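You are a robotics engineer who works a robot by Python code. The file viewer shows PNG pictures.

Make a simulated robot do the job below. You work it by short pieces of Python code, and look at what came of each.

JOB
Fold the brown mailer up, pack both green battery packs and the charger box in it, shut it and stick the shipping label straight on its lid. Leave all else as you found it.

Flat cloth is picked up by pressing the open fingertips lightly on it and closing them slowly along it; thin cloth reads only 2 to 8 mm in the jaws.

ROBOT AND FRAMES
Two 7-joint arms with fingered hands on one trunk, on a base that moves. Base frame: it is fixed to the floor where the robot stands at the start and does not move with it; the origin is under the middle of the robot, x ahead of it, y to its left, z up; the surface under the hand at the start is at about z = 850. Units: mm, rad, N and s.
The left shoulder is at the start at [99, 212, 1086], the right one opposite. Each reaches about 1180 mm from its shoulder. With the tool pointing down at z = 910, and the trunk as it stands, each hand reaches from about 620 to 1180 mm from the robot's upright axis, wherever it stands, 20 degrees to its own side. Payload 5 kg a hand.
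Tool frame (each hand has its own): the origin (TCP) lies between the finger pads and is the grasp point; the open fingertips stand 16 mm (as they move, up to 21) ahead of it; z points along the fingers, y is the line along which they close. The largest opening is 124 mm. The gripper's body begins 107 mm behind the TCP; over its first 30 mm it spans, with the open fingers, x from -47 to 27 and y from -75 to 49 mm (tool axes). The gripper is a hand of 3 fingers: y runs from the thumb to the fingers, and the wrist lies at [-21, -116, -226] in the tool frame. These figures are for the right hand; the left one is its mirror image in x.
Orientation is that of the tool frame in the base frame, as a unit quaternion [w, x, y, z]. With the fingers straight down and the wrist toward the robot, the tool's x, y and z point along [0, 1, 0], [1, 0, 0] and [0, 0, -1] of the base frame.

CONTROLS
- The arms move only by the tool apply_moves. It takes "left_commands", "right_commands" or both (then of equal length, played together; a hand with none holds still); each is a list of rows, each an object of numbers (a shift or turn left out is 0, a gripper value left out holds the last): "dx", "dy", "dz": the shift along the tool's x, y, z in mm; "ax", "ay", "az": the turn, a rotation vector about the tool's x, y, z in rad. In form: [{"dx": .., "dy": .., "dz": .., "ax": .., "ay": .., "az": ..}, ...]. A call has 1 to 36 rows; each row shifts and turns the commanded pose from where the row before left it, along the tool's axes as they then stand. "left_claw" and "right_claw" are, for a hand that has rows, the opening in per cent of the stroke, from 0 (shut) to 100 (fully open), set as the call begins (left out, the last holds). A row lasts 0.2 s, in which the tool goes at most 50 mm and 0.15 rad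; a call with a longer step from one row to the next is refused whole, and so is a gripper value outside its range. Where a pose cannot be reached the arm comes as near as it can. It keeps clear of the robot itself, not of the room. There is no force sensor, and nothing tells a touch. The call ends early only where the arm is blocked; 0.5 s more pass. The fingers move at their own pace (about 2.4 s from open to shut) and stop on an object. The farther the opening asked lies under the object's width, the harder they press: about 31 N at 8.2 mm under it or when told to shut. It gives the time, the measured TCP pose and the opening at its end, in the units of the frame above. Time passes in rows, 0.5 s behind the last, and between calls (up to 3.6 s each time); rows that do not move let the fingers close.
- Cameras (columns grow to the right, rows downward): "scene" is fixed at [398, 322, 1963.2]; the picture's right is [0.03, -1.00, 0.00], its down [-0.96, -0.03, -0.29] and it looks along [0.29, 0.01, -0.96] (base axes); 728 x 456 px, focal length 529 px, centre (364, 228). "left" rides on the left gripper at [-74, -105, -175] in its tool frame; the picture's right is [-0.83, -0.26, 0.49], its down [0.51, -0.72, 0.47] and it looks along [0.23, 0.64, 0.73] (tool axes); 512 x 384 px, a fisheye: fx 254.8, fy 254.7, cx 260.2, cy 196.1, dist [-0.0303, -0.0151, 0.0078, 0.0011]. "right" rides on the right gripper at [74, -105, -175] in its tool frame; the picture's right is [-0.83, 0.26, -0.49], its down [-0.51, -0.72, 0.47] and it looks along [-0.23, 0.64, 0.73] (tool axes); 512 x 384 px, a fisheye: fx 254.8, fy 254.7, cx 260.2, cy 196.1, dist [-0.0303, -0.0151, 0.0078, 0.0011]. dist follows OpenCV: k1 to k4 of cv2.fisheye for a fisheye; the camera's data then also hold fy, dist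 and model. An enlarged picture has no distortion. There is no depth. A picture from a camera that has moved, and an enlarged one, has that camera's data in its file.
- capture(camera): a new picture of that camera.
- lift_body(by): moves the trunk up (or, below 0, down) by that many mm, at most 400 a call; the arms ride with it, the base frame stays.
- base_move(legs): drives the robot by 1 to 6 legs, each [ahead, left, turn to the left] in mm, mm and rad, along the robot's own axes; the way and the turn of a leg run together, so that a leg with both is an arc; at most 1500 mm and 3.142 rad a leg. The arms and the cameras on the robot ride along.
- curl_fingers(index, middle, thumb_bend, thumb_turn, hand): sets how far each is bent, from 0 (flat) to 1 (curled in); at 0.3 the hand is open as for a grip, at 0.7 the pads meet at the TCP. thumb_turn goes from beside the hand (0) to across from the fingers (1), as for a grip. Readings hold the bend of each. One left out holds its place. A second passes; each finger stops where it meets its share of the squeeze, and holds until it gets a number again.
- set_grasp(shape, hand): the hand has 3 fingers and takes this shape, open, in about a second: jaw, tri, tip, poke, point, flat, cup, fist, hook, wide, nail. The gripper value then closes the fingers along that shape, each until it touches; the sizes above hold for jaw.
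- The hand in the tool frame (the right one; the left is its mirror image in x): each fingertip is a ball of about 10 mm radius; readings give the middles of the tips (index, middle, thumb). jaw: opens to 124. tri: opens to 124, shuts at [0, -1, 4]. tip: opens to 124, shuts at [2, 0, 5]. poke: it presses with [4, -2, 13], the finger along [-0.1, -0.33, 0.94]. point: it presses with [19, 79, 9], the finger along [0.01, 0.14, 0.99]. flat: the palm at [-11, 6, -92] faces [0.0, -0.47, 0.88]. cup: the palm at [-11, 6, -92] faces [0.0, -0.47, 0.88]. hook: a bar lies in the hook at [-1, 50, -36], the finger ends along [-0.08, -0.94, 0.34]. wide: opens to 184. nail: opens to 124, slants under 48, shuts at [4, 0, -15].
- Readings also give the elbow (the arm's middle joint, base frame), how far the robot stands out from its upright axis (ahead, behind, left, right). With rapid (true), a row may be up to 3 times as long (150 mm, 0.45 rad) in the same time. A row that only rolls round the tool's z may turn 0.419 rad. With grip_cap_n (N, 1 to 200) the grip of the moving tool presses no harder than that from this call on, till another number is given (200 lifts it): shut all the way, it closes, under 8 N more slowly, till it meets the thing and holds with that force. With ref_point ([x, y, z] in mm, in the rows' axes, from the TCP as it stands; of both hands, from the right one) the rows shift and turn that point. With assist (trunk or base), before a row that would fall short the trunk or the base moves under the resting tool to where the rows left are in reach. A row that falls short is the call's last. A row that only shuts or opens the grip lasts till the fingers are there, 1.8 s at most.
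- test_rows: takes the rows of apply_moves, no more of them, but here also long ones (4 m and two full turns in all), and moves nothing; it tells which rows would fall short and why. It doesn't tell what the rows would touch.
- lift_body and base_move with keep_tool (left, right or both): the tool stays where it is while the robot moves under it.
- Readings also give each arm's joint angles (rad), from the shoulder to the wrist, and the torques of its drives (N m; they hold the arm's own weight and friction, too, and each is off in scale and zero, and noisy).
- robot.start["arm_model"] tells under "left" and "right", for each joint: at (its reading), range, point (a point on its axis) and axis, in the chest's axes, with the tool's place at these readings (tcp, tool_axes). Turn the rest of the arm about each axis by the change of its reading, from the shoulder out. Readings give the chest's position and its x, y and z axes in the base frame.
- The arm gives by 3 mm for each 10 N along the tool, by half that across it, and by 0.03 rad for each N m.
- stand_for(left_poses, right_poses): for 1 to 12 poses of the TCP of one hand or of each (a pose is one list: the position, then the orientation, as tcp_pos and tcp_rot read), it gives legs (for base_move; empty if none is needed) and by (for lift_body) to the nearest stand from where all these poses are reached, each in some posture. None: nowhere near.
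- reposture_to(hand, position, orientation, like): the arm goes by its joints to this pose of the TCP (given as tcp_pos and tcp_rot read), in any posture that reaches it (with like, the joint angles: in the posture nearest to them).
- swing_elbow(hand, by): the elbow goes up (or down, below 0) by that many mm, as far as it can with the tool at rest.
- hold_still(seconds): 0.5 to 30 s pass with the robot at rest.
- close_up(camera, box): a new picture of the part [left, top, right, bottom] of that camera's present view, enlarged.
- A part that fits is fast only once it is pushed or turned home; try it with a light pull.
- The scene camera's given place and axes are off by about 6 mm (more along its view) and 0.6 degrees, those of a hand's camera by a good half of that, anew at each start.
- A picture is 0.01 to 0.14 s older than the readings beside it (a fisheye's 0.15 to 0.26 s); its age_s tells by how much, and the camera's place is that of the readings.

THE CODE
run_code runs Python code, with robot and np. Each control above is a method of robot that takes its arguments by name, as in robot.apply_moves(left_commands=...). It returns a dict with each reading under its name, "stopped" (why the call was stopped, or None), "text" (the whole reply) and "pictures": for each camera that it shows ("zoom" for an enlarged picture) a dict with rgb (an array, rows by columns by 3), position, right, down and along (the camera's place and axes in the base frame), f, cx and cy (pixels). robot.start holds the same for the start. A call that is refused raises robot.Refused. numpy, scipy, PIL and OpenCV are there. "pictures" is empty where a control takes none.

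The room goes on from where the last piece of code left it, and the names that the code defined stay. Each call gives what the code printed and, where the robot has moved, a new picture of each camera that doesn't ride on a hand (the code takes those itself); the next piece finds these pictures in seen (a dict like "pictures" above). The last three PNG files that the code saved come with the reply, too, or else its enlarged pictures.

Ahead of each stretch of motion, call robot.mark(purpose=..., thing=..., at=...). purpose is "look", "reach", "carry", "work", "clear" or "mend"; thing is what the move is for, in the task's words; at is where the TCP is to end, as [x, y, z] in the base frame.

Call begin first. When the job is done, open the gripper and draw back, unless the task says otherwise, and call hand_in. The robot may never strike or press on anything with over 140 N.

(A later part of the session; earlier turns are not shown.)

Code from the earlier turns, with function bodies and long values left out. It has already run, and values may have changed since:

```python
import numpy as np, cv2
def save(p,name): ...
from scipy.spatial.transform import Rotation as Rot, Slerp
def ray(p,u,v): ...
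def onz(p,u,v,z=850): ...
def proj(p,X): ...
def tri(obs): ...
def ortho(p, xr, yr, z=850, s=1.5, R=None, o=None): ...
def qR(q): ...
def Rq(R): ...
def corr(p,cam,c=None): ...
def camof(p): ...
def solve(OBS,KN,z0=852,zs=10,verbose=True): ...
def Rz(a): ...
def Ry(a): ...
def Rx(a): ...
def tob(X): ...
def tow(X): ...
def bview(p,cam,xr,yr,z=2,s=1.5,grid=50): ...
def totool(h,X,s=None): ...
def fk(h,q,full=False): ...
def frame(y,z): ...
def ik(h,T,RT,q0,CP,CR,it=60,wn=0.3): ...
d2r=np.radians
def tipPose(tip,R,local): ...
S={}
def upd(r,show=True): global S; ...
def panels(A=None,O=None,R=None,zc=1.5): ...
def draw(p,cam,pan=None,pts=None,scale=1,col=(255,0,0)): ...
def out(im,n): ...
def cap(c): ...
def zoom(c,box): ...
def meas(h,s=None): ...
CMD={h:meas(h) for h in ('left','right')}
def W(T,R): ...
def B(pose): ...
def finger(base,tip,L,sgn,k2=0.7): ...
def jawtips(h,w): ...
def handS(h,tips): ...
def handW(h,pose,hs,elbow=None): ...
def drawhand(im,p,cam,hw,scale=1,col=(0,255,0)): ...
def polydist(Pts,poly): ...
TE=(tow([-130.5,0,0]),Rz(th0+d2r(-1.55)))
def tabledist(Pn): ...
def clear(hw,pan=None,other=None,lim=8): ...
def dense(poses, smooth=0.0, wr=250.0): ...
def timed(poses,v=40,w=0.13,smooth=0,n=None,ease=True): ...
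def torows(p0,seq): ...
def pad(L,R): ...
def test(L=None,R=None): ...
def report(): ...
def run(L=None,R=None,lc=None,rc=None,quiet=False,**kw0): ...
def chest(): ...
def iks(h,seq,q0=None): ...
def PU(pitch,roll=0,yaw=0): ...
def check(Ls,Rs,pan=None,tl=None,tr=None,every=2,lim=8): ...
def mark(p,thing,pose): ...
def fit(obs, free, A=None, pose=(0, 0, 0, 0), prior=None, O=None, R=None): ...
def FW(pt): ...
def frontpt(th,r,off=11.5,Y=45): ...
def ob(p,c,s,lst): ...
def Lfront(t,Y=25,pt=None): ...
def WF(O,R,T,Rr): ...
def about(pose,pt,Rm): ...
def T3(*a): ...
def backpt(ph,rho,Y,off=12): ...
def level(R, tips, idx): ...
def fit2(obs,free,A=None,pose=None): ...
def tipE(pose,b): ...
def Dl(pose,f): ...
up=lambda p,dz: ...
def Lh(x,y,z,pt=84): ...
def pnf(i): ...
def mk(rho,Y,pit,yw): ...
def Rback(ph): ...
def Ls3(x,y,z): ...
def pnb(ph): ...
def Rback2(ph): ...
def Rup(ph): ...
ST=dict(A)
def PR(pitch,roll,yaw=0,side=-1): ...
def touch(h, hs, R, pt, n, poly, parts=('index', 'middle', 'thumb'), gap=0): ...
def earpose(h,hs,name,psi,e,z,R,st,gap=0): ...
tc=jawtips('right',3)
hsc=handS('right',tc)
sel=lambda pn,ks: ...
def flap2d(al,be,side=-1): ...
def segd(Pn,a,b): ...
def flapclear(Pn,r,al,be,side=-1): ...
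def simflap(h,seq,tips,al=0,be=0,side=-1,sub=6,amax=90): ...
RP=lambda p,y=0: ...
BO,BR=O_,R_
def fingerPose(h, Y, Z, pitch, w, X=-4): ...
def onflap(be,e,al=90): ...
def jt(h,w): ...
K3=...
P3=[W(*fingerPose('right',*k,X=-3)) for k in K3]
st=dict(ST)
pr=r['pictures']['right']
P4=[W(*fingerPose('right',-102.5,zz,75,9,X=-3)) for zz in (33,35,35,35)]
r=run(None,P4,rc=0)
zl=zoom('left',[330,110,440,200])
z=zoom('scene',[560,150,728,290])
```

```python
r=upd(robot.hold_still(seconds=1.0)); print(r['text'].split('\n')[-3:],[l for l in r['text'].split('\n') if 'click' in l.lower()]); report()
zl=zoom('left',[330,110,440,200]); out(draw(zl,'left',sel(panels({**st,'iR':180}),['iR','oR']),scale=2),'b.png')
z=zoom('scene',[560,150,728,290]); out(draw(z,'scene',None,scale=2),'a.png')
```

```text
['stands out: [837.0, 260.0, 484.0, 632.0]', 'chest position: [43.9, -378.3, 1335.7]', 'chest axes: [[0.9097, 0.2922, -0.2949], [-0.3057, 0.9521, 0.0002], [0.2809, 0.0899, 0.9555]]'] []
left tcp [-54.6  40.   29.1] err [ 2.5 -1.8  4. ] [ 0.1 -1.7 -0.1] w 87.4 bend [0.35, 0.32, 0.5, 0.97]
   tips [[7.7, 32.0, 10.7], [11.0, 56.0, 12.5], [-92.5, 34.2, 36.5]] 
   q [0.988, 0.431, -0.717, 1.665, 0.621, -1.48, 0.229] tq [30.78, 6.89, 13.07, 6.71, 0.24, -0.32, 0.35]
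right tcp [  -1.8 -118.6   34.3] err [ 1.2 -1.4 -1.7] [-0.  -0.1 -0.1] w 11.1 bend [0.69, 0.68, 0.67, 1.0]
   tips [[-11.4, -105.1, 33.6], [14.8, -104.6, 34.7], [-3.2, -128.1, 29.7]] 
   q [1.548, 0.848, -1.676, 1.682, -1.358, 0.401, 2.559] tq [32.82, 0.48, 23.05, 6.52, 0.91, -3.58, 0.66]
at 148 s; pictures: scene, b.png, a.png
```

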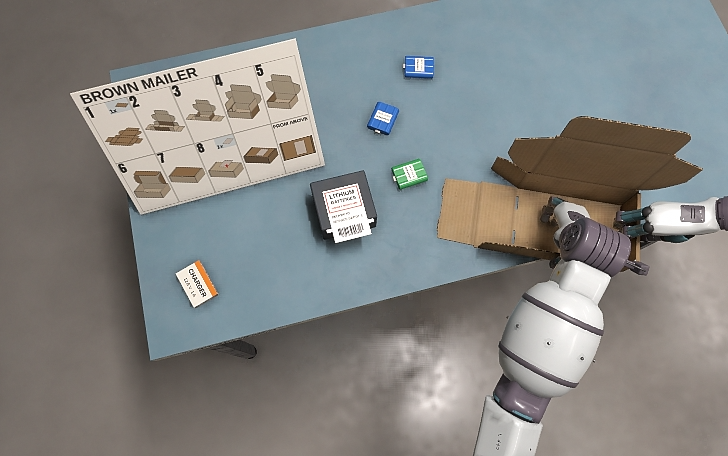

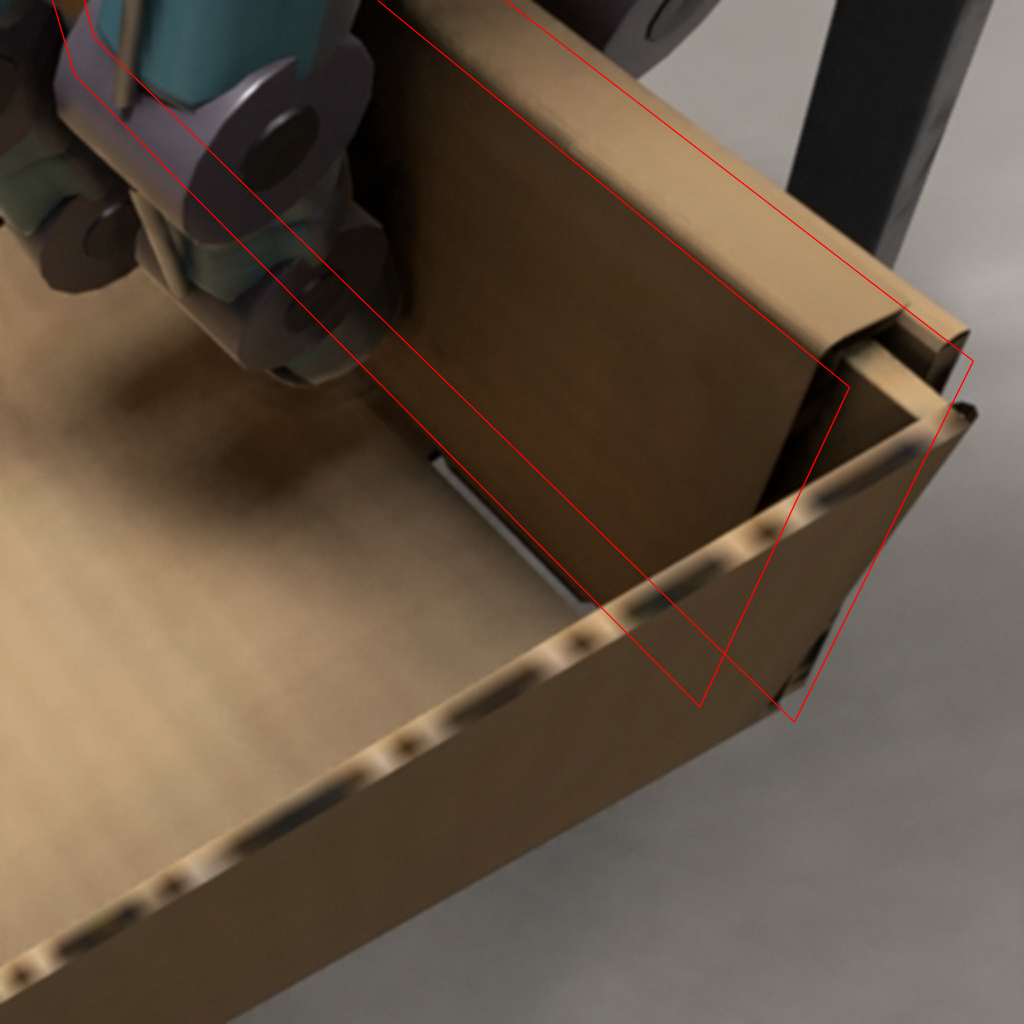

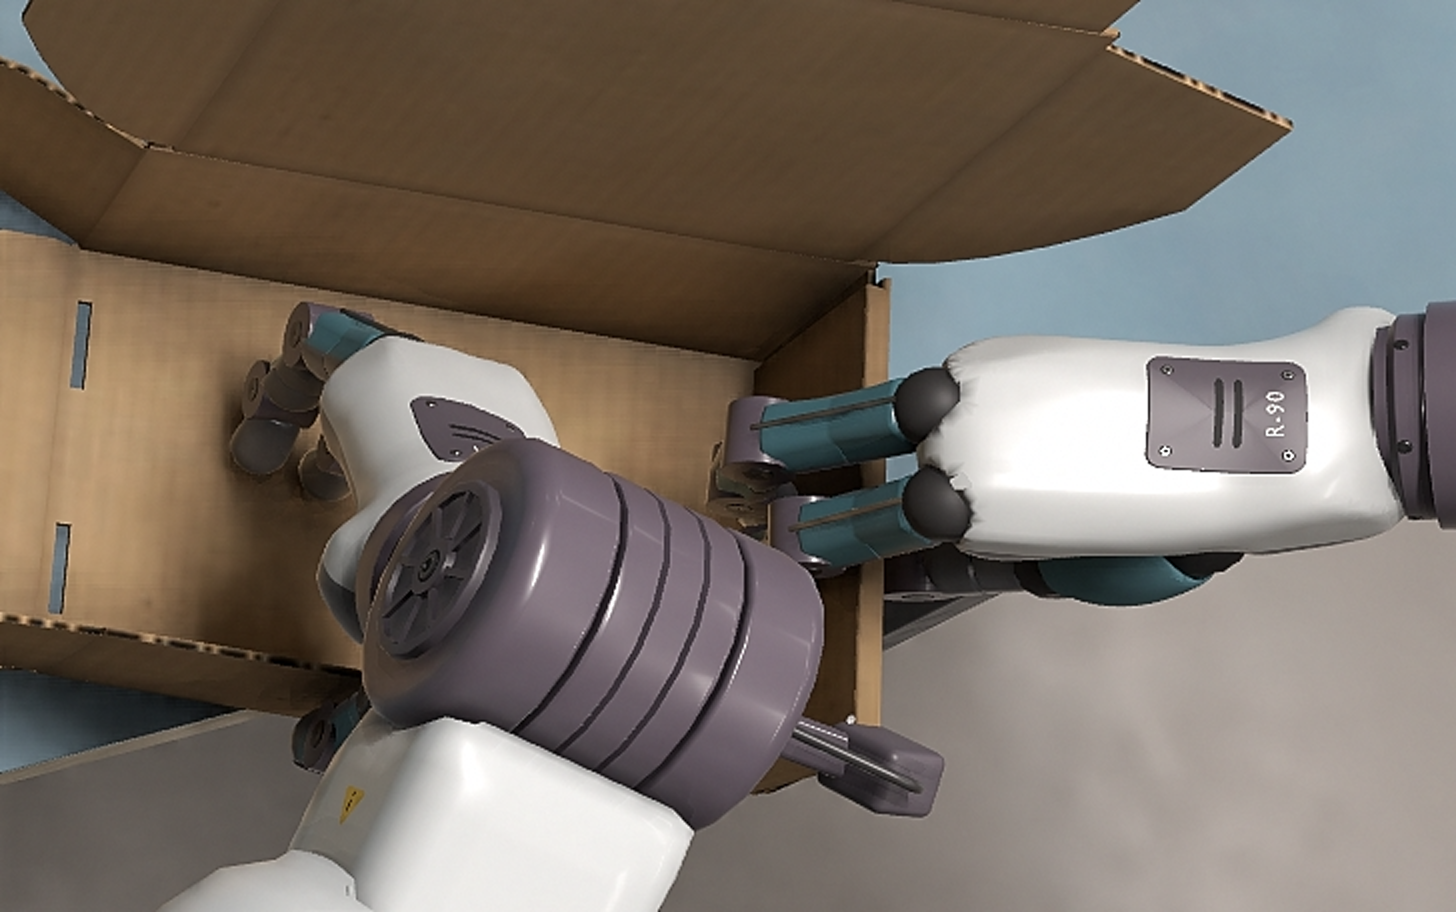

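```python
print(r['text'])
zl=zoom('left',[362,140,412,185]); out(draw(zl,'left',None,scale=2),'b.png')
zl2=zoom('left',[405,118,450,163]); out(draw(zl2,'left',None,scale=2),'a.png')
zr=zoom('right',[160,190,280,290]); out(draw(zr,'right',None,scale=2),'c.png')
```

```text
time_s: 148.3
left_tcp_pos: [697.4, -81.5, 879.1]
left_tcp_rot: [-0.091, 0.759, 0.643, -0.044]
left_gripper_width: 87.4
left_shape: fingers
left_bend: [0.35, 0.32, 0.5, 0.97]
left_fingertips: [[-7.3, 64.8, 5.5], [16.9, 67.3, 4.4], [-6.5, -38.5, -0.2]]
left_joint angles: [0.988, 0.431, -0.717, 1.665, 0.621, -1.48, 0.229]
left_joint torques: [30.78, 6.89, 13.07, 6.71, 0.24, -0.32, 0.35]
left_elbow: [233.7, 91.6, 1002.9]
right_tcp_pos: [727.1, -246.1, 884.3]
right_tcp_rot: [0.01, 0.072, 0.989, 0.13]
right_gripper_width: 11.1
right_shape: jaw
right_bend: [0.69, 0.68, 0.67, 1.0]
right_fingertips: [[9.7, 12.9, 4.2], [-16.5, 13.7, 3.3], [1.4, -10.3, 2.0]]
right_joint angles: [1.548, 0.848, -1.676, 1.682, -1.358, 0.401, 2.559]
right_joint torques: [32.82, 0.48, 23.05, 6.52, 0.91, -3.58, 0.66]
right_elbow: [541.6, -795.3, 1218.1]
trunk travel left (down, up): [-514.0, 50.0]
robot x, y, heading: [26.2, -384.7, 0.309]
stands out: [837.0, 260.0, 484.0, 632.0]
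chest position: [43.9, -378.3, 1335.7]
chest axes: [[0.9097, 0.2922, -0.2949], [-0.3057, 0.9521, 0.0002], [0.2809, 0.0899, 0.9555]]
at 148 s; pictures: b.png, a.png, c.png
```

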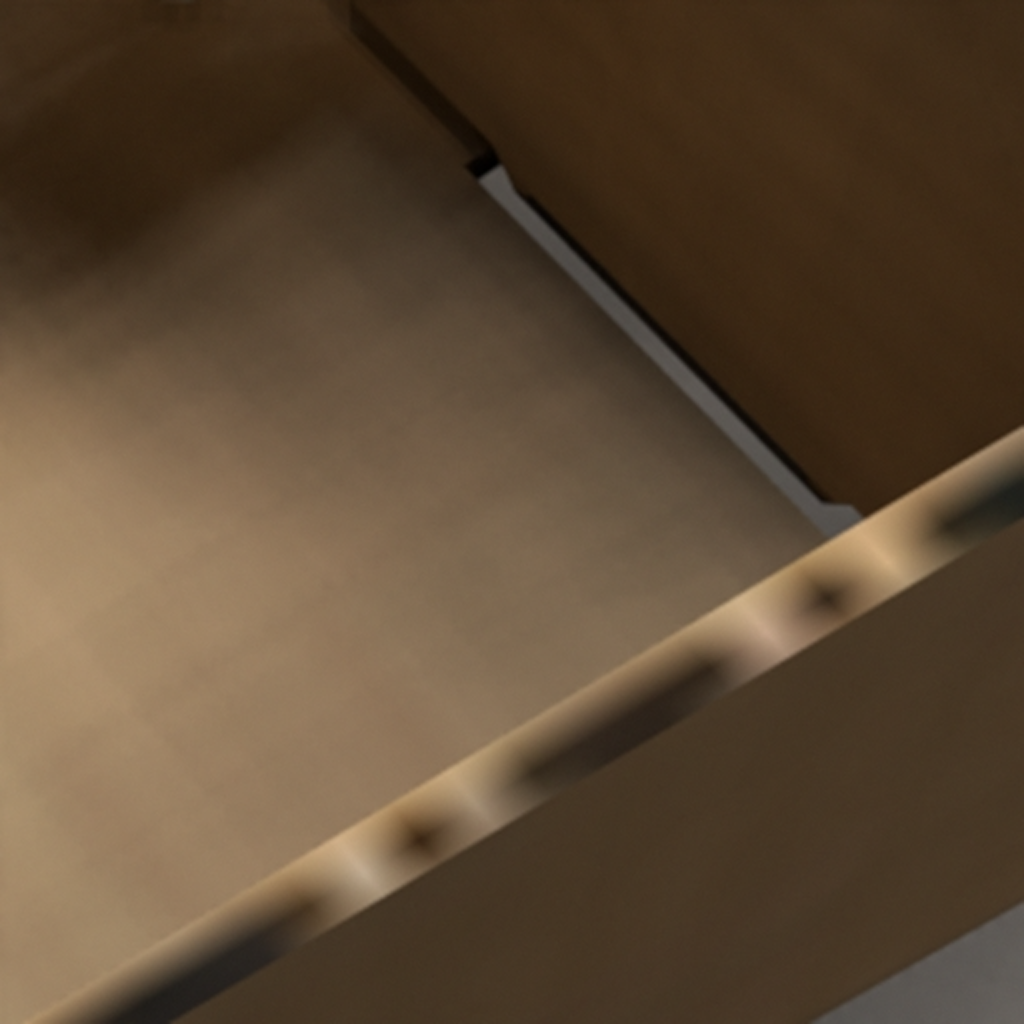

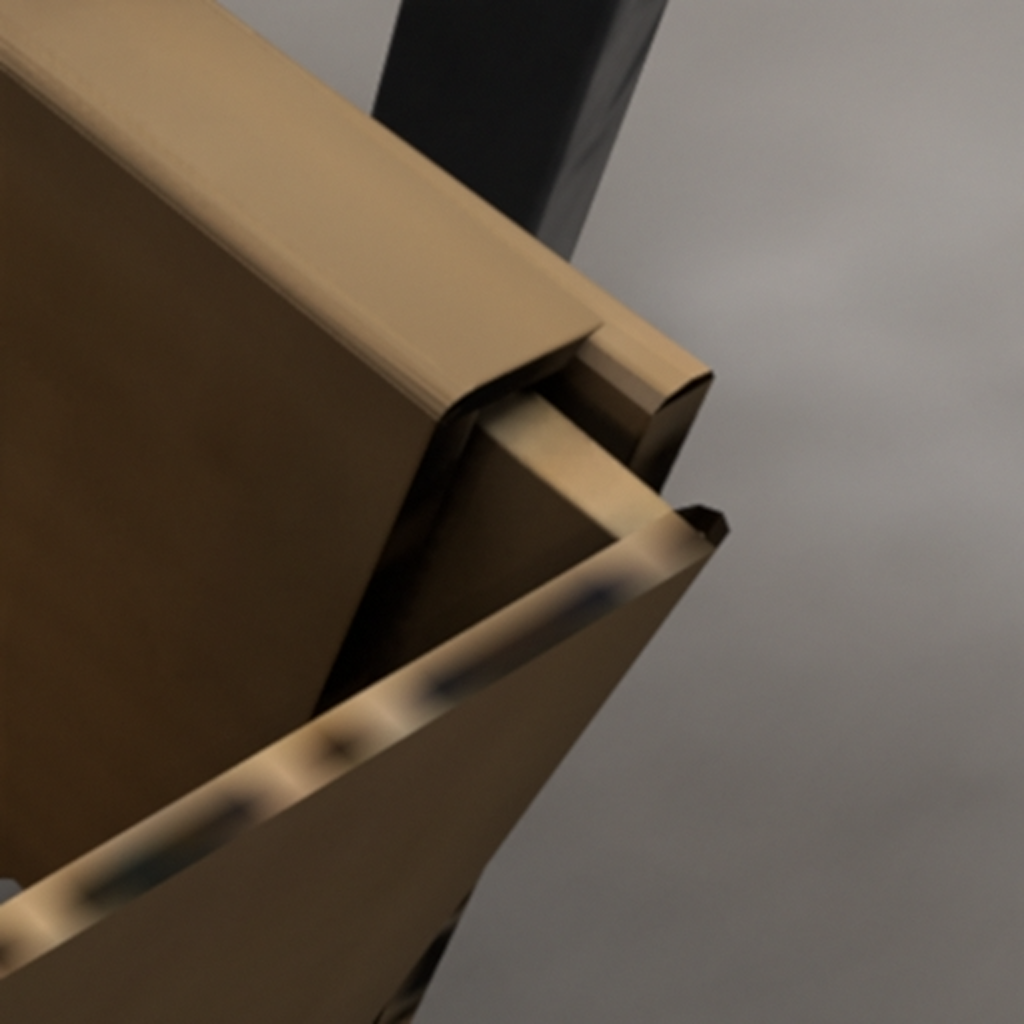

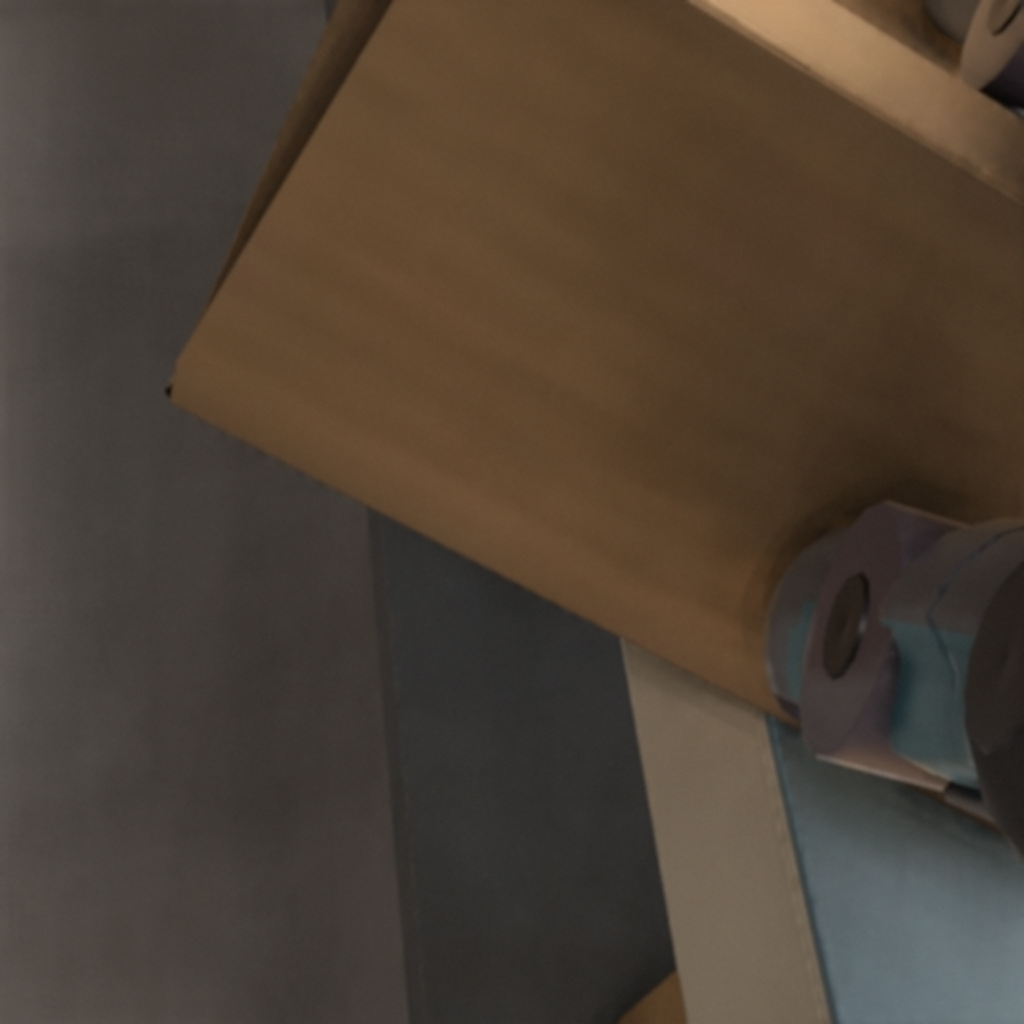

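```python
P5=[W(*fingerPose('right',-102.5,zz,75,9,X=-2)) for zz in (31,27,26)]
r=run(None,P5,rc=0)
zl=zoom('left',[362,140,412,185]); out(draw(zl,'left',None,scale=2),'b.png')
zl2=zoom('left',[405,118,450,163]); out(draw(zl2,'left',None,scale=2),'a.png')
```

```text
["right joints allow a turn about the tool's z of: [0.0, -6.283]"]
left tcp [-55.5  39.9  29.1] err [ 1.6 -1.9  4. ] [-0.  -1.7  0.2] w 88.4 bend [0.34, 0.32, 0.5, 0.97]
   tips [[6.4, 32.4, 11.7], [12.1, 56.0, 13.0], [-93.4, 33.9, 36.5]] 
   q [0.986, 0.429, -0.719, 1.662, 0.618, -1.48, 0.23] tq [30.61, 6.76, 12.95, 7.37, 0.81, -0.48, 0.41]
right tcp [  -1.5 -119.5   33.7] err [ 0.5 -2.3  6.7] [ 0.2 -0.1 -0. ] w 11.3 bend [0.69, 0.68, 0.67, 1.0]
   tips [[-11.2, -106.0, 33.0], [15.0, -105.4, 34.1], [-2.8, -129.1, 30.5]] 
   q [1.538, 0.846, -1.667, 1.676, -1.347, 0.401, 2.541] tq [25.87, 2.28, 13.87, 2.06, -0.04, -1.69, 0.33]
at 149 s; pictures: scene, b.png, a.png
```

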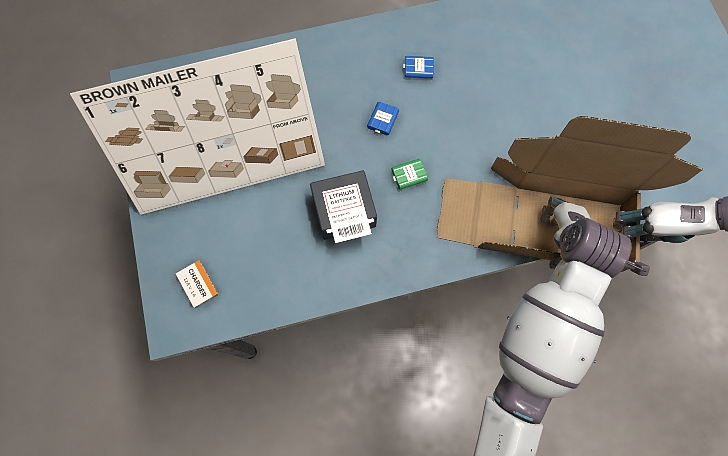

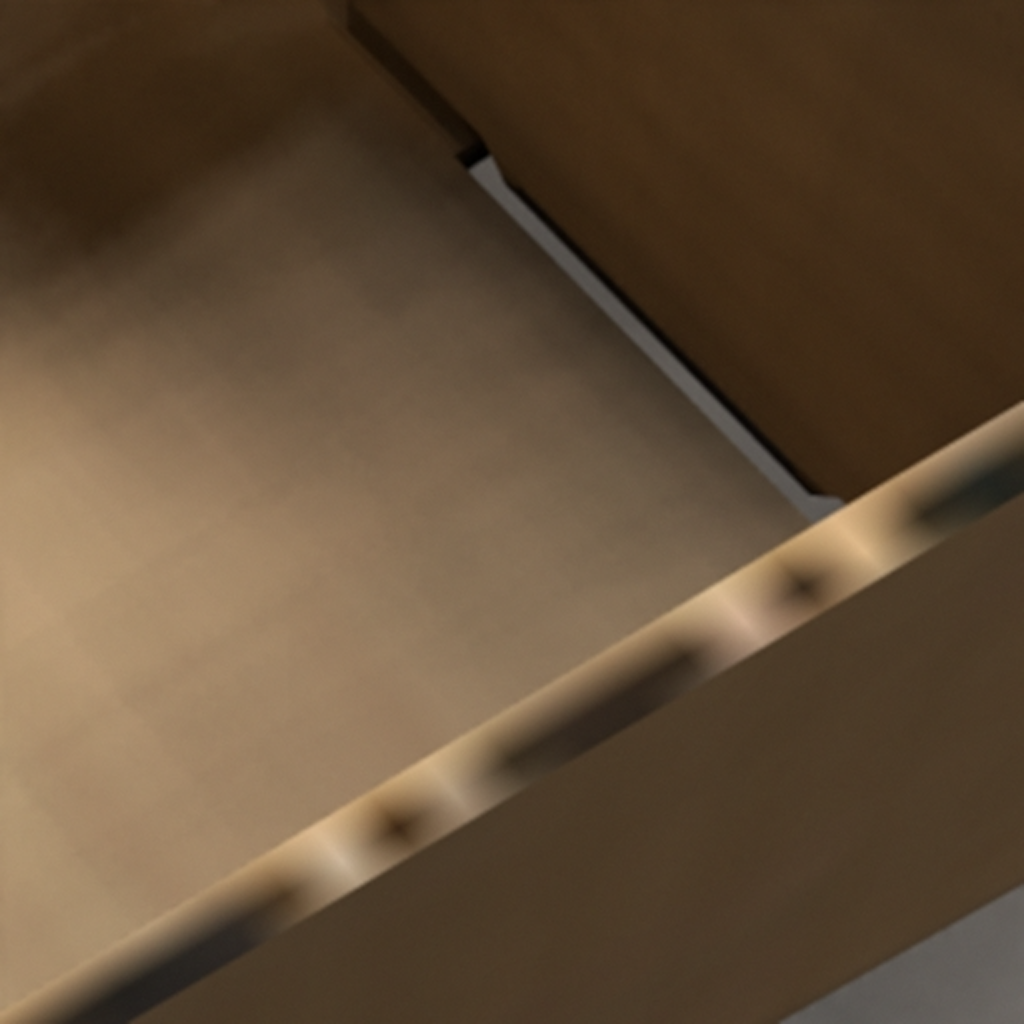

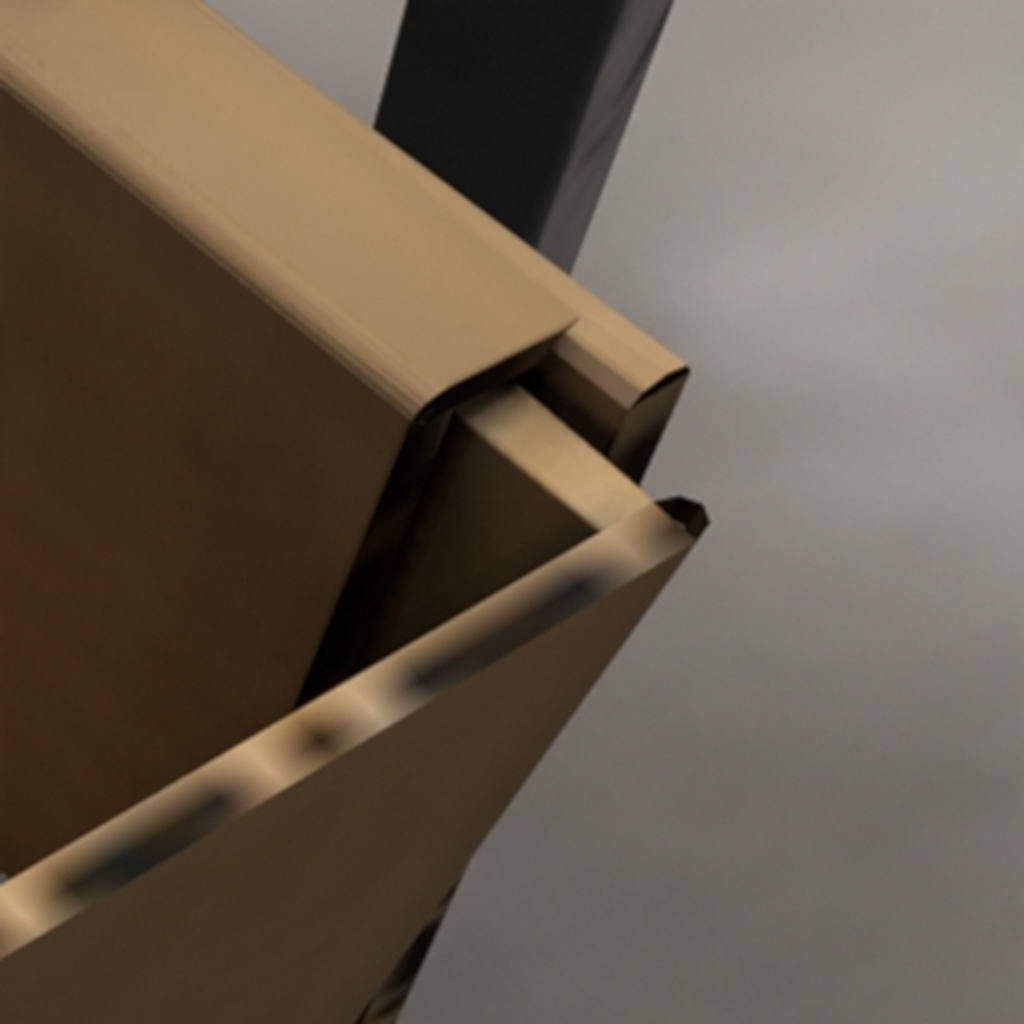

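```python
ST.update(oR=90,iR=180,eBR=90,eFR=90,back=88,front=87)
z=zoom('scene',[470,90,728,320]); out(draw(z,'scene',panels(ST),scale=2),'a.png')
def teP(X): return TE[1].T@(np.array(X)-TE[0])
def head(Rm): return np.degrees(np.arctan2(Rm[1,0],Rm[0,0]))
print('box in TE',teP(BO).round(0),head(TE[1].T@BR).round(1),'base',teP([26.2,-384.7,850]).round(0),np.degrees(0.309)-head(TE[1]))
gR=B(meas('right'))
def boxpose(x,y,yaw): return TE[0]+TE[1]@np.array([x,y,0.]),TE[1]@Rz(d2r(yaw))
for tgt in ((47,-68,26),(47,20,26),(47,60,26),(45,20,16)):
    c0=np.r_[teP(BO)[:2],head(TE[1].T@BR)]
    seq=[WF(*boxpose(*(c0+(np.array(tgt)-c0)*s)),*gR) for s in np.linspace(0,1,9)[1:]]
    Q=iks('right',seq); print(tgt,[(round(q[1]),round(q[2],2)) for q in Q],Q[-1][0].round(2),Q[-1][3].round(0))
    test(None,seq)
```

```text
box in TE [48. 20.  0.] -24.4 base [-715.  -24.    0.] 1.4700445288687902
(47, -68, 26) [(0, np.float64(0.77)), (0, np.float64(0.97)), (0, np.float64(1.13)), (0, np.float64(0.99)), (0, np.float64(0.84)), (0, np.float64(0.69)), (0, np.float64(0.54)), (0, np.float64(0.38))] [ 1.53  0.38 -1.38  0.54 -0.92  1.62  1.22] [ 583. -579. 1184.]
every row is in reach
right fingertips at the last pose, as now bent (base frame): [[833.0, -301.0, 882.0], [851.0, -284.0, 883.0], [855.0, -313.0, 879.0]]
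(47, 20, 26) [(0, np.float64(0.74)), (0, np.float64(0.93)), (0, np.float64(1.08)), (0, np.float64(1.04)), (0, np.float64(0.9)), (0, np.float64(0.76)), (0, np.float64(0.62)), (0, np.float64(0.47))] [ 1.53  0.3  -1.39  0.59 -0.92  1.54  1.3 ] [ 581. -542. 1180.]
every row is in reach
right fingertips at the last pose, as now bent (base frame): [[809.0, -217.0, 882.0], [827.0, -199.0, 883.0], [830.0, -228.0, 879.0]]
(47, 60, 26) [(0, np.float64(0.73)), (0, np.float64(0.92)), (0, np.float64(1.06)), (0, np.float64(1.04)), (0, np.float64(0.92)), (0, np.float64(0.78)), (0, np.float64(0.65)), (0, np.float64(0.5))] [ 1.53  0.25 -1.39  0.58 -0.92  1.51  1.33] [ 578. -519. 1179.]
every row is in reach
right fingertips at the last pose, as now bent (base frame): [[798.0, -178.0, 882.0], [816.0, -161.0, 883.0], [819.0, -190.0, 879.0]]
(45, 20, 16) [(0, np.float64(0.69)), (0, np.float64(0.86)), (0, np.float64(0.99)), (0, np.float64(1.11)), (0, np.float64(1.03)), (0, np.float64(0.92)), (0, np.float64(0.81)), (0, np.float64(0.7))] [ 1.48  0.48 -1.37  0.92 -0.92  1.31  1.52] [ 574. -632. 1169.]
every row is in reach
right fingertips at the last pose, as now bent (base frame): [[791.0, -227.0, 882.0], [812.0, -213.0, 883.0], [810.0, -242.0, 879.0]]
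at 149 s; pictures: scene, a.png
```

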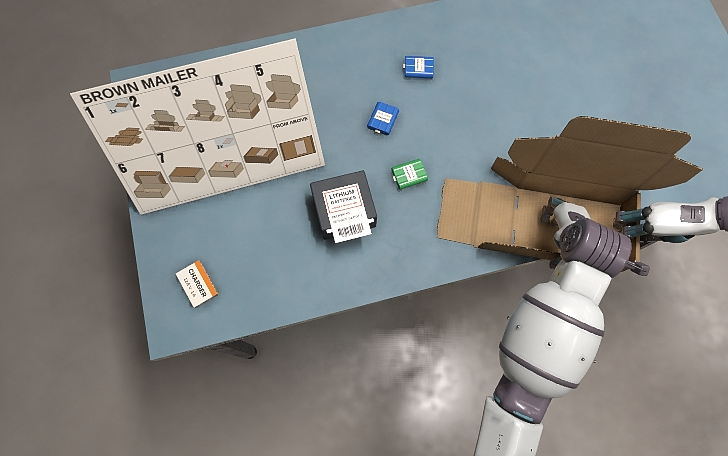

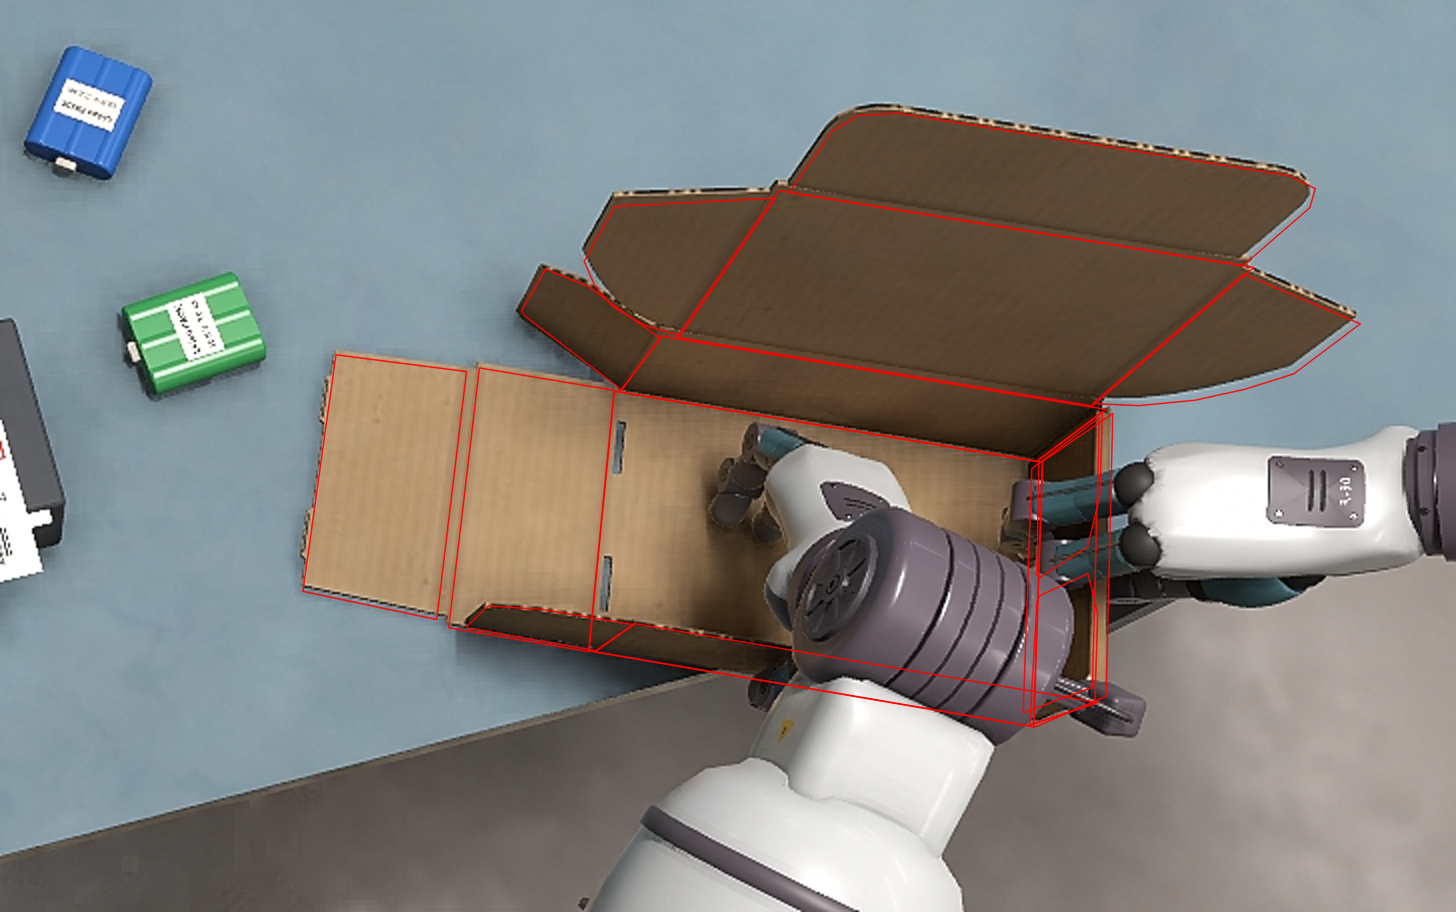

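```python
BOa,BRa=BO.copy(),BR.copy()
BO=BO+BR@[1.5,1,0]
gR=B(CMD['right']); gRm=B(meas('right'))
c0=np.r_[teP(BO)[:2],head(TE[1].T@BR)]; tgt=np.array([46,-45,25.])
BOa,BRa=BO.copy(),BR.copy()
BOn,BRn=boxpose(*tgt)
ps=cap('scene'); q=corr(ps,'scene')
def blk(name,uv,h):
    Pn=np.array([onz(q,u/2,v/2,850+h) for u,v in uv]); o={name+'T':Pn}
    for i in range(4):
        a,b=Pn[i],Pn[(i+1)%4]; o[name+str(i)]=np.array([a,b,[*b[:2],850],[*a[:2],850]])
    return o
OBS={**blk('disp',[(620,365),(726,341),(752,470),(648,490)],115),**blk('g1',[(781,332),(840,317),(857,362),(797,378)],22)}
print(OBS['dispT'].round(0),OBS['g1T'].round(0))
BO,BR=BOn,BRn
tcl=tc*[-1,1,1]; hscl=handS('left',tcl)
st=dict(ST); st['eBL']=-32
seqBL=[(-32,56,28,33,0,30),(-10,55,27,33,2,27),(15,54,26,34,8,20),(45,52,25,36,24,10),(75,52,24,38,46,0),(105,52,24,40,64,0),(135,52,24,40,76,-6),(164,52,24,40,84,-14)]
PBL=[earpose('left',hscl,'eBL',psi,e,z,PR(p,r,y,1),st) for psi,e,z,p,r,y in seqBL]
q0=None
seqw=timed([CMD['left']]+[W(*p) for p in PBL[:1]])
q0=iks('left',seqw)[-1][0]
hwR=handW('right',W(*gR),hsc)
for p,s in zip(PBL,seqBL):
    qq=iks('left',[W(*p)]*3,q0)[-1]; q0=qq[0]
    print(s[0],p[0].round(1),round(qq[1]),round(qq[2],2),qq[0].round(2),clear(handW('left',W(*p),hscl,qq[3]),{**panels({**st,'eBL':s[0]}),**OBS},hwR,lim=14))
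BO,BR=BOa,BRa
```

```text
[[793. 430. 965.]
 [823. 324. 965.]
 [687. 294. 965.]
 [664. 395. 965.]] [[875. 263. 872.]
 [896. 197. 872.]
 [842. 179. 872.]
 [821. 245. 872.]]
-32 [134.5 153.3  33.4] 0 0.54 [ 1.3   0.56 -1.    1.14  1.37 -1.46  1.88] index-table:10 index_tip-table:12 middle-table:12 middle_tip-table:11 middle-eBL:-0 middle_tip-eBL:2 thumb-eBL:13
-10 [112.8 170.3  33.2] 0 0.59 [ 1.26  0.64 -1.01  1.29  1.38 -1.41  1.97] index-table:10 index_tip-table:12 middle-table:11 middle_tip-table:11 middle-eBL:1 middle_tip-eBL:-0 thumb-eBL:7 thumb_tip-eBL:10
15 [ 83.6 176.5  33.6] 0 0.69 [ 1.19  0.72 -1.01  1.49  1.29 -1.32  2.13] index-table:11 index_tip-table:13 middle-table:10 middle_tip-table:10 middle-eBL:2 middle_tip-eBL:-0 thumb-eBL:-0 thumb_tip-eBL:2 middle-oL:7 middle_tip-oL:7 middle-iL:10
45 [ 58.6 171.2  34.2] 0 0.75 [ 1.07  0.77 -0.95  1.71  1.01 -1.22  2.26] middle-table:9 middle_tip-table:8 middle_tip-eBL:12 thumb-eBL:-0 thumb_tip-eBL:2 index-oL:13 index_tip-oL:14 middle-oL:6 middle_tip-oL:5 middle-iL:9
75 [ 34.4 150.5  34.9] 0 0.65 [ 0.88  0.7  -0.83  1.87  0.59 -1.21  2.25] middle-table:8 middle_tip-table:7 index_tip-eBL:10 thumb-eBL:-0 thumb_tip-eBL:-0 middle-oL:5 middle_tip-oL:4
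105 [ 24.4 123.5  35.7] 0 0.63 [ 0.78  0.62 -0.74  1.89  0.39 -1.12  1.98] middle-table:10 middle_tip-table:8 middle-bottom:12 middle_tip-bottom:8 index-eBL:3 index_tip-eBL:-0 thumb-eBL:8 thumb_tip-eBL:6 middle-oL:7 middle_tip-oL:5
135 [25.5 99.  35.8] 0 0.64 [ 0.68  0.5  -0.64  1.88  0.18 -1.07  1.84] middle-table:11 middle_tip-table:9 middle-bottom:8 middle_tip-bottom:6 index-back:12 index-eBL:0 index_tip-eBL:-0 middle-oL:10 middle_tip-oL:10
164 [35.6 77.4 35.5] 0 0.67 [ 0.62  0.35 -0.56  1.84 -0.02 -1.07  1.76] middle-table:12 middle_tip-table:9 middle-bottom:9 middle_tip-bottom:6 index-back:3 middle-back:13 index-lid:8 index-wL:6 index-eBL:-0 index_tip-eBL:4 middle-eBL:12 middle_tip-eBL:13
at 149 s; pictures: none, as the robot has not moved
```

```python
Lc=B(CMD['left']); Lm=B(meas('left'))
BO,BR=BOn,BRn
Lpre=W(PBL[0][0]+np.array([26,42,22]),PBL[0][1]); Lvia=W([70,275,125],PR(48,0,5,1))
BO,BR=BOa,BRa
L1=W(Lm[0]+[-8,0,40],Lm[1]); L2_=W(Lm[0]+[-12,10,100],Lm[1])
Lmid=(np.array([640.,60,985]),Slerp([0,1],Rot.from_matrix([L2_[1],Lvia[1]]))(0.5).as_matrix())
print(Lvia[0],Lpre[0],L2_[0])
Ls=timed([CMD['left'],L1,L2_,Lmid,Lvia,Lpre],v=40,w=0.135,smooth=25); n=len(Ls); print(n)
n0=4; nr=11
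u=np.r_[0.4,0.8,np.ones(nr-4),0.7,0.3]; u=np.cumsum(u)/u.sum()
ss=np.r_[np.zeros(n0),u]
boxes=[boxpose(*(c0+(tgt-c0)*s)) for s in ss]
gLift=(gRm[0]*[0,0,1]+gR[0]*[1,1,0]+[0,0,2.5],gR[1])
Rs=[WF(*b,*gLift) for b in boxes]
Rs[0]=CMD['right']; Rs[1]=CMD['right']; Rs[2]=W((gR[0]+gLift[0])/2,gR[1])
wl=lambda i:jt('left',max(3,86-9*(i-2))) if i>2 else np.array(S['left_fingertips'])
check(Ls,Rs,lambda i:{**sel(panels(ST,*boxes[min(i,len(boxes)-1)]),['front','back','lid','flap','wL','wR','eFL','eBL','oL','iL']),**OBS},tl=wl,tr=jt('right',7),every=1,lim=25)
test(Ls,Rs)
```

```text
[633.91  60.89 975.  ] [754.45  60.62 905.4 ] [686.05 -69.89 979.1 ]
25
0 L 0/0.51 index-table:20 index_tip-table:16 middle-table:21 middle_tip-table:17 thumb-front:9 thumb_tip-front:8 | R 0/0.46 index-table:20 index_tip-table:16 middle-table:20 middle_tip-table:15 thumb-table:15 thumb_tip-table:12
1 L 0/0.49 thumb-front:20 thumb_tip-front:16 | R 0/0.46 index-table:20 index_tip-table:16 middle-table:20 middle_tip-table:15 thumb-table:15 thumb_tip-table:12
2 L 0/0.46  | R 0/0.45 index-table:25 index_tip-table:21 middle_tip-table:20 thumb-table:20 thumb_tip-table:17
3 L 0/0.45  | R 0/0.43 middle_tip-table:25 thumb-table:24 thumb_tip-table:21
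4 L 0/0.45  | R 0/0.55 middle_tip-table:25 thumb-table:23 thumb_tip-table:20
5 L 0/0.45  | R 0/0.74 middle_tip-table:25 thumb-table:23 thumb_tip-table:20
6 L 0/0.45  | R 0/0.91 middle_tip-table:25 thumb-table:23 thumb_tip-table:20
7 L 0/0.45  | R 0/1.05 middle_tip-table:25 thumb-table:23 thumb_tip-table:20
8 L 0/0.45  | R 0/1.05 middle_tip-table:25 thumb-table:23 thumb_tip-table:20
9 L 0/0.44  | R 0/0.93 middle_tip-table:25 thumb-table:23 thumb_tip-table:20
10 L 0/0.44  | R 0/0.81 middle_tip-table:25 thumb-table:23 thumb_tip-table:20
11 L 0/0.43  | R 0/0.69 middle_tip-table:25 thumb-table:23 thumb_tip-table:20
12 L 0/0.42  | R 0/0.57 middle_tip-table:25 thumb-table:23 thumb_tip-table:20
13 L 0/0.41  | R 0/0.48 middle_tip-table:25 thumb-table:23 thumb_tip-table:20
14 L 0/0.41  | R 0/0.44 middle_tip-table:25 thumb-table:23 thumb_tip-table:20
15 L 0/0.40  | R 0/0.44 middle_tip-table:25 thumb-table:23 thumb_tip-table:20
16 L 0/0.40  | R 0/0.44 middle_tip-table:25 thumb-table:23 thumb_tip-table:20
17 L 0/0.39  | R 0/0.44 middle_tip-table:25 thumb-table:23 thumb_tip-table:20
18 L 0/0.39  | R 0/0.44 middle_tip-table:25 thumb-table:23 thumb_tip-table:20
19 L 0/0.40  | R 0/0.44 middle_tip-table:25 thumb-table:23 thumb_tip-table:20
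20 L 0/0.44  | R 0/0.44 middle_tip-table:25 thumb-table:23 thumb_tip-table:20
21 L 0/0.50  | R 0/0.44 middle_tip-table:25 thumb-table:23 thumb_tip-table:20
22 L 0/0.54  | R 0/0.44 middle_tip-table:25 thumb-table:23 thumb_tip-table:20
23 L 0/0.55  | R 0/0.44 middle_tip-table:25 thumb-table:23 thumb_tip-table:20
24 L 0/0.55  | R 0/0.44 middle_tip-table:25 thumb-table:23 thumb_tip-table:20
every row is in reach
left fingertips at the last pose, as now bent (base frame): [[756.0, 91.0, 848.0], [732.0, 90.0, 845.0], [765.0, 40.0, 937.0]]
right fingertips at the last pose, as now bent (base frame): [[822.0, -281.0, 885.0], [841.0, -264.0, 886.0], [843.0, -293.0, 882.0]]
at 149 s; pictures: scene
```

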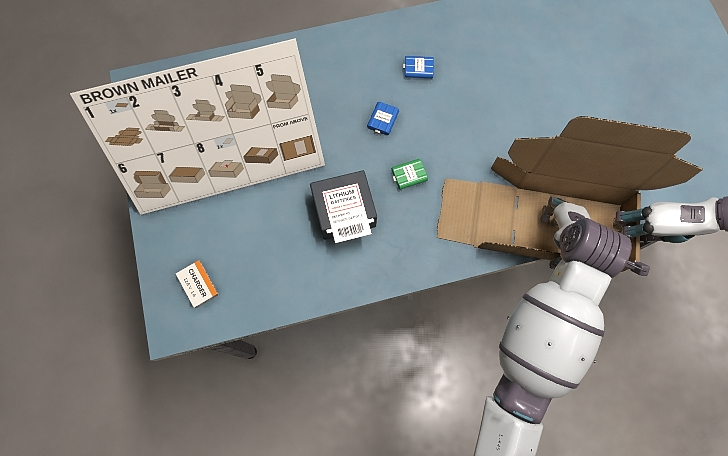

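```python
mark('carry','brown mailer',Rs[-1])
run(Ls,Rs,lc=2.5)
BO,BR=BOn.copy(),BRn.copy()
pr=cap('right'); pl=cap('left'); z=zoom('scene',[440,90,728,350])
pn=panels(ST)
out(draw(pl,'left',pn,scale=2),'b.png');out(draw(pr,'right',pn,scale=2),'c.png'); out(draw(z,'scene',pn,scale=2),'a.png')
```

```text
["left joints allow a turn about the tool's z of: [2.618, -0.873]", "right joints allow a turn about the tool's z of: [1.396, -0.349]"]
left tcp [-20.9 186.3  56.2] err [-0.9 -1.6  0.8] [-0.1 -0.   0.1] w 3.4 bend [0.7, 0.7, 0.69, 1.0]
   tips [[-12.5, 191.4, 44.3], [-36.2, 182.5, 43.8], [-17.6, 176.6, 64.0]] 
   q [1.216, 0.531, -0.719, 1.131, 1.211, -1.632, 1.796] tq [46.37, 10.98, 18.33, 10.22, 0.88, 0.13, 0.28]
right tcp [ 111.  -141.5   34.9] err [-0.6 -0.8 -1.3] [-0.2  0.1  0.1] w 11.7 bend [0.68, 0.68, 0.68, 1.0]
   tips [[94.4, -138.9, 34.6], [108.8, -119.7, 35.6], [117.0, -147.6, 32.1]] 
   q [1.529, 0.412, -1.407, 0.66, -0.894, 1.557, 1.29] tq [40.18, 1.22, 12.25, 3.43, 1.46, -0.04, 0.57]
at 155 s; pictures: scene, b.png, c.png, a.png
```

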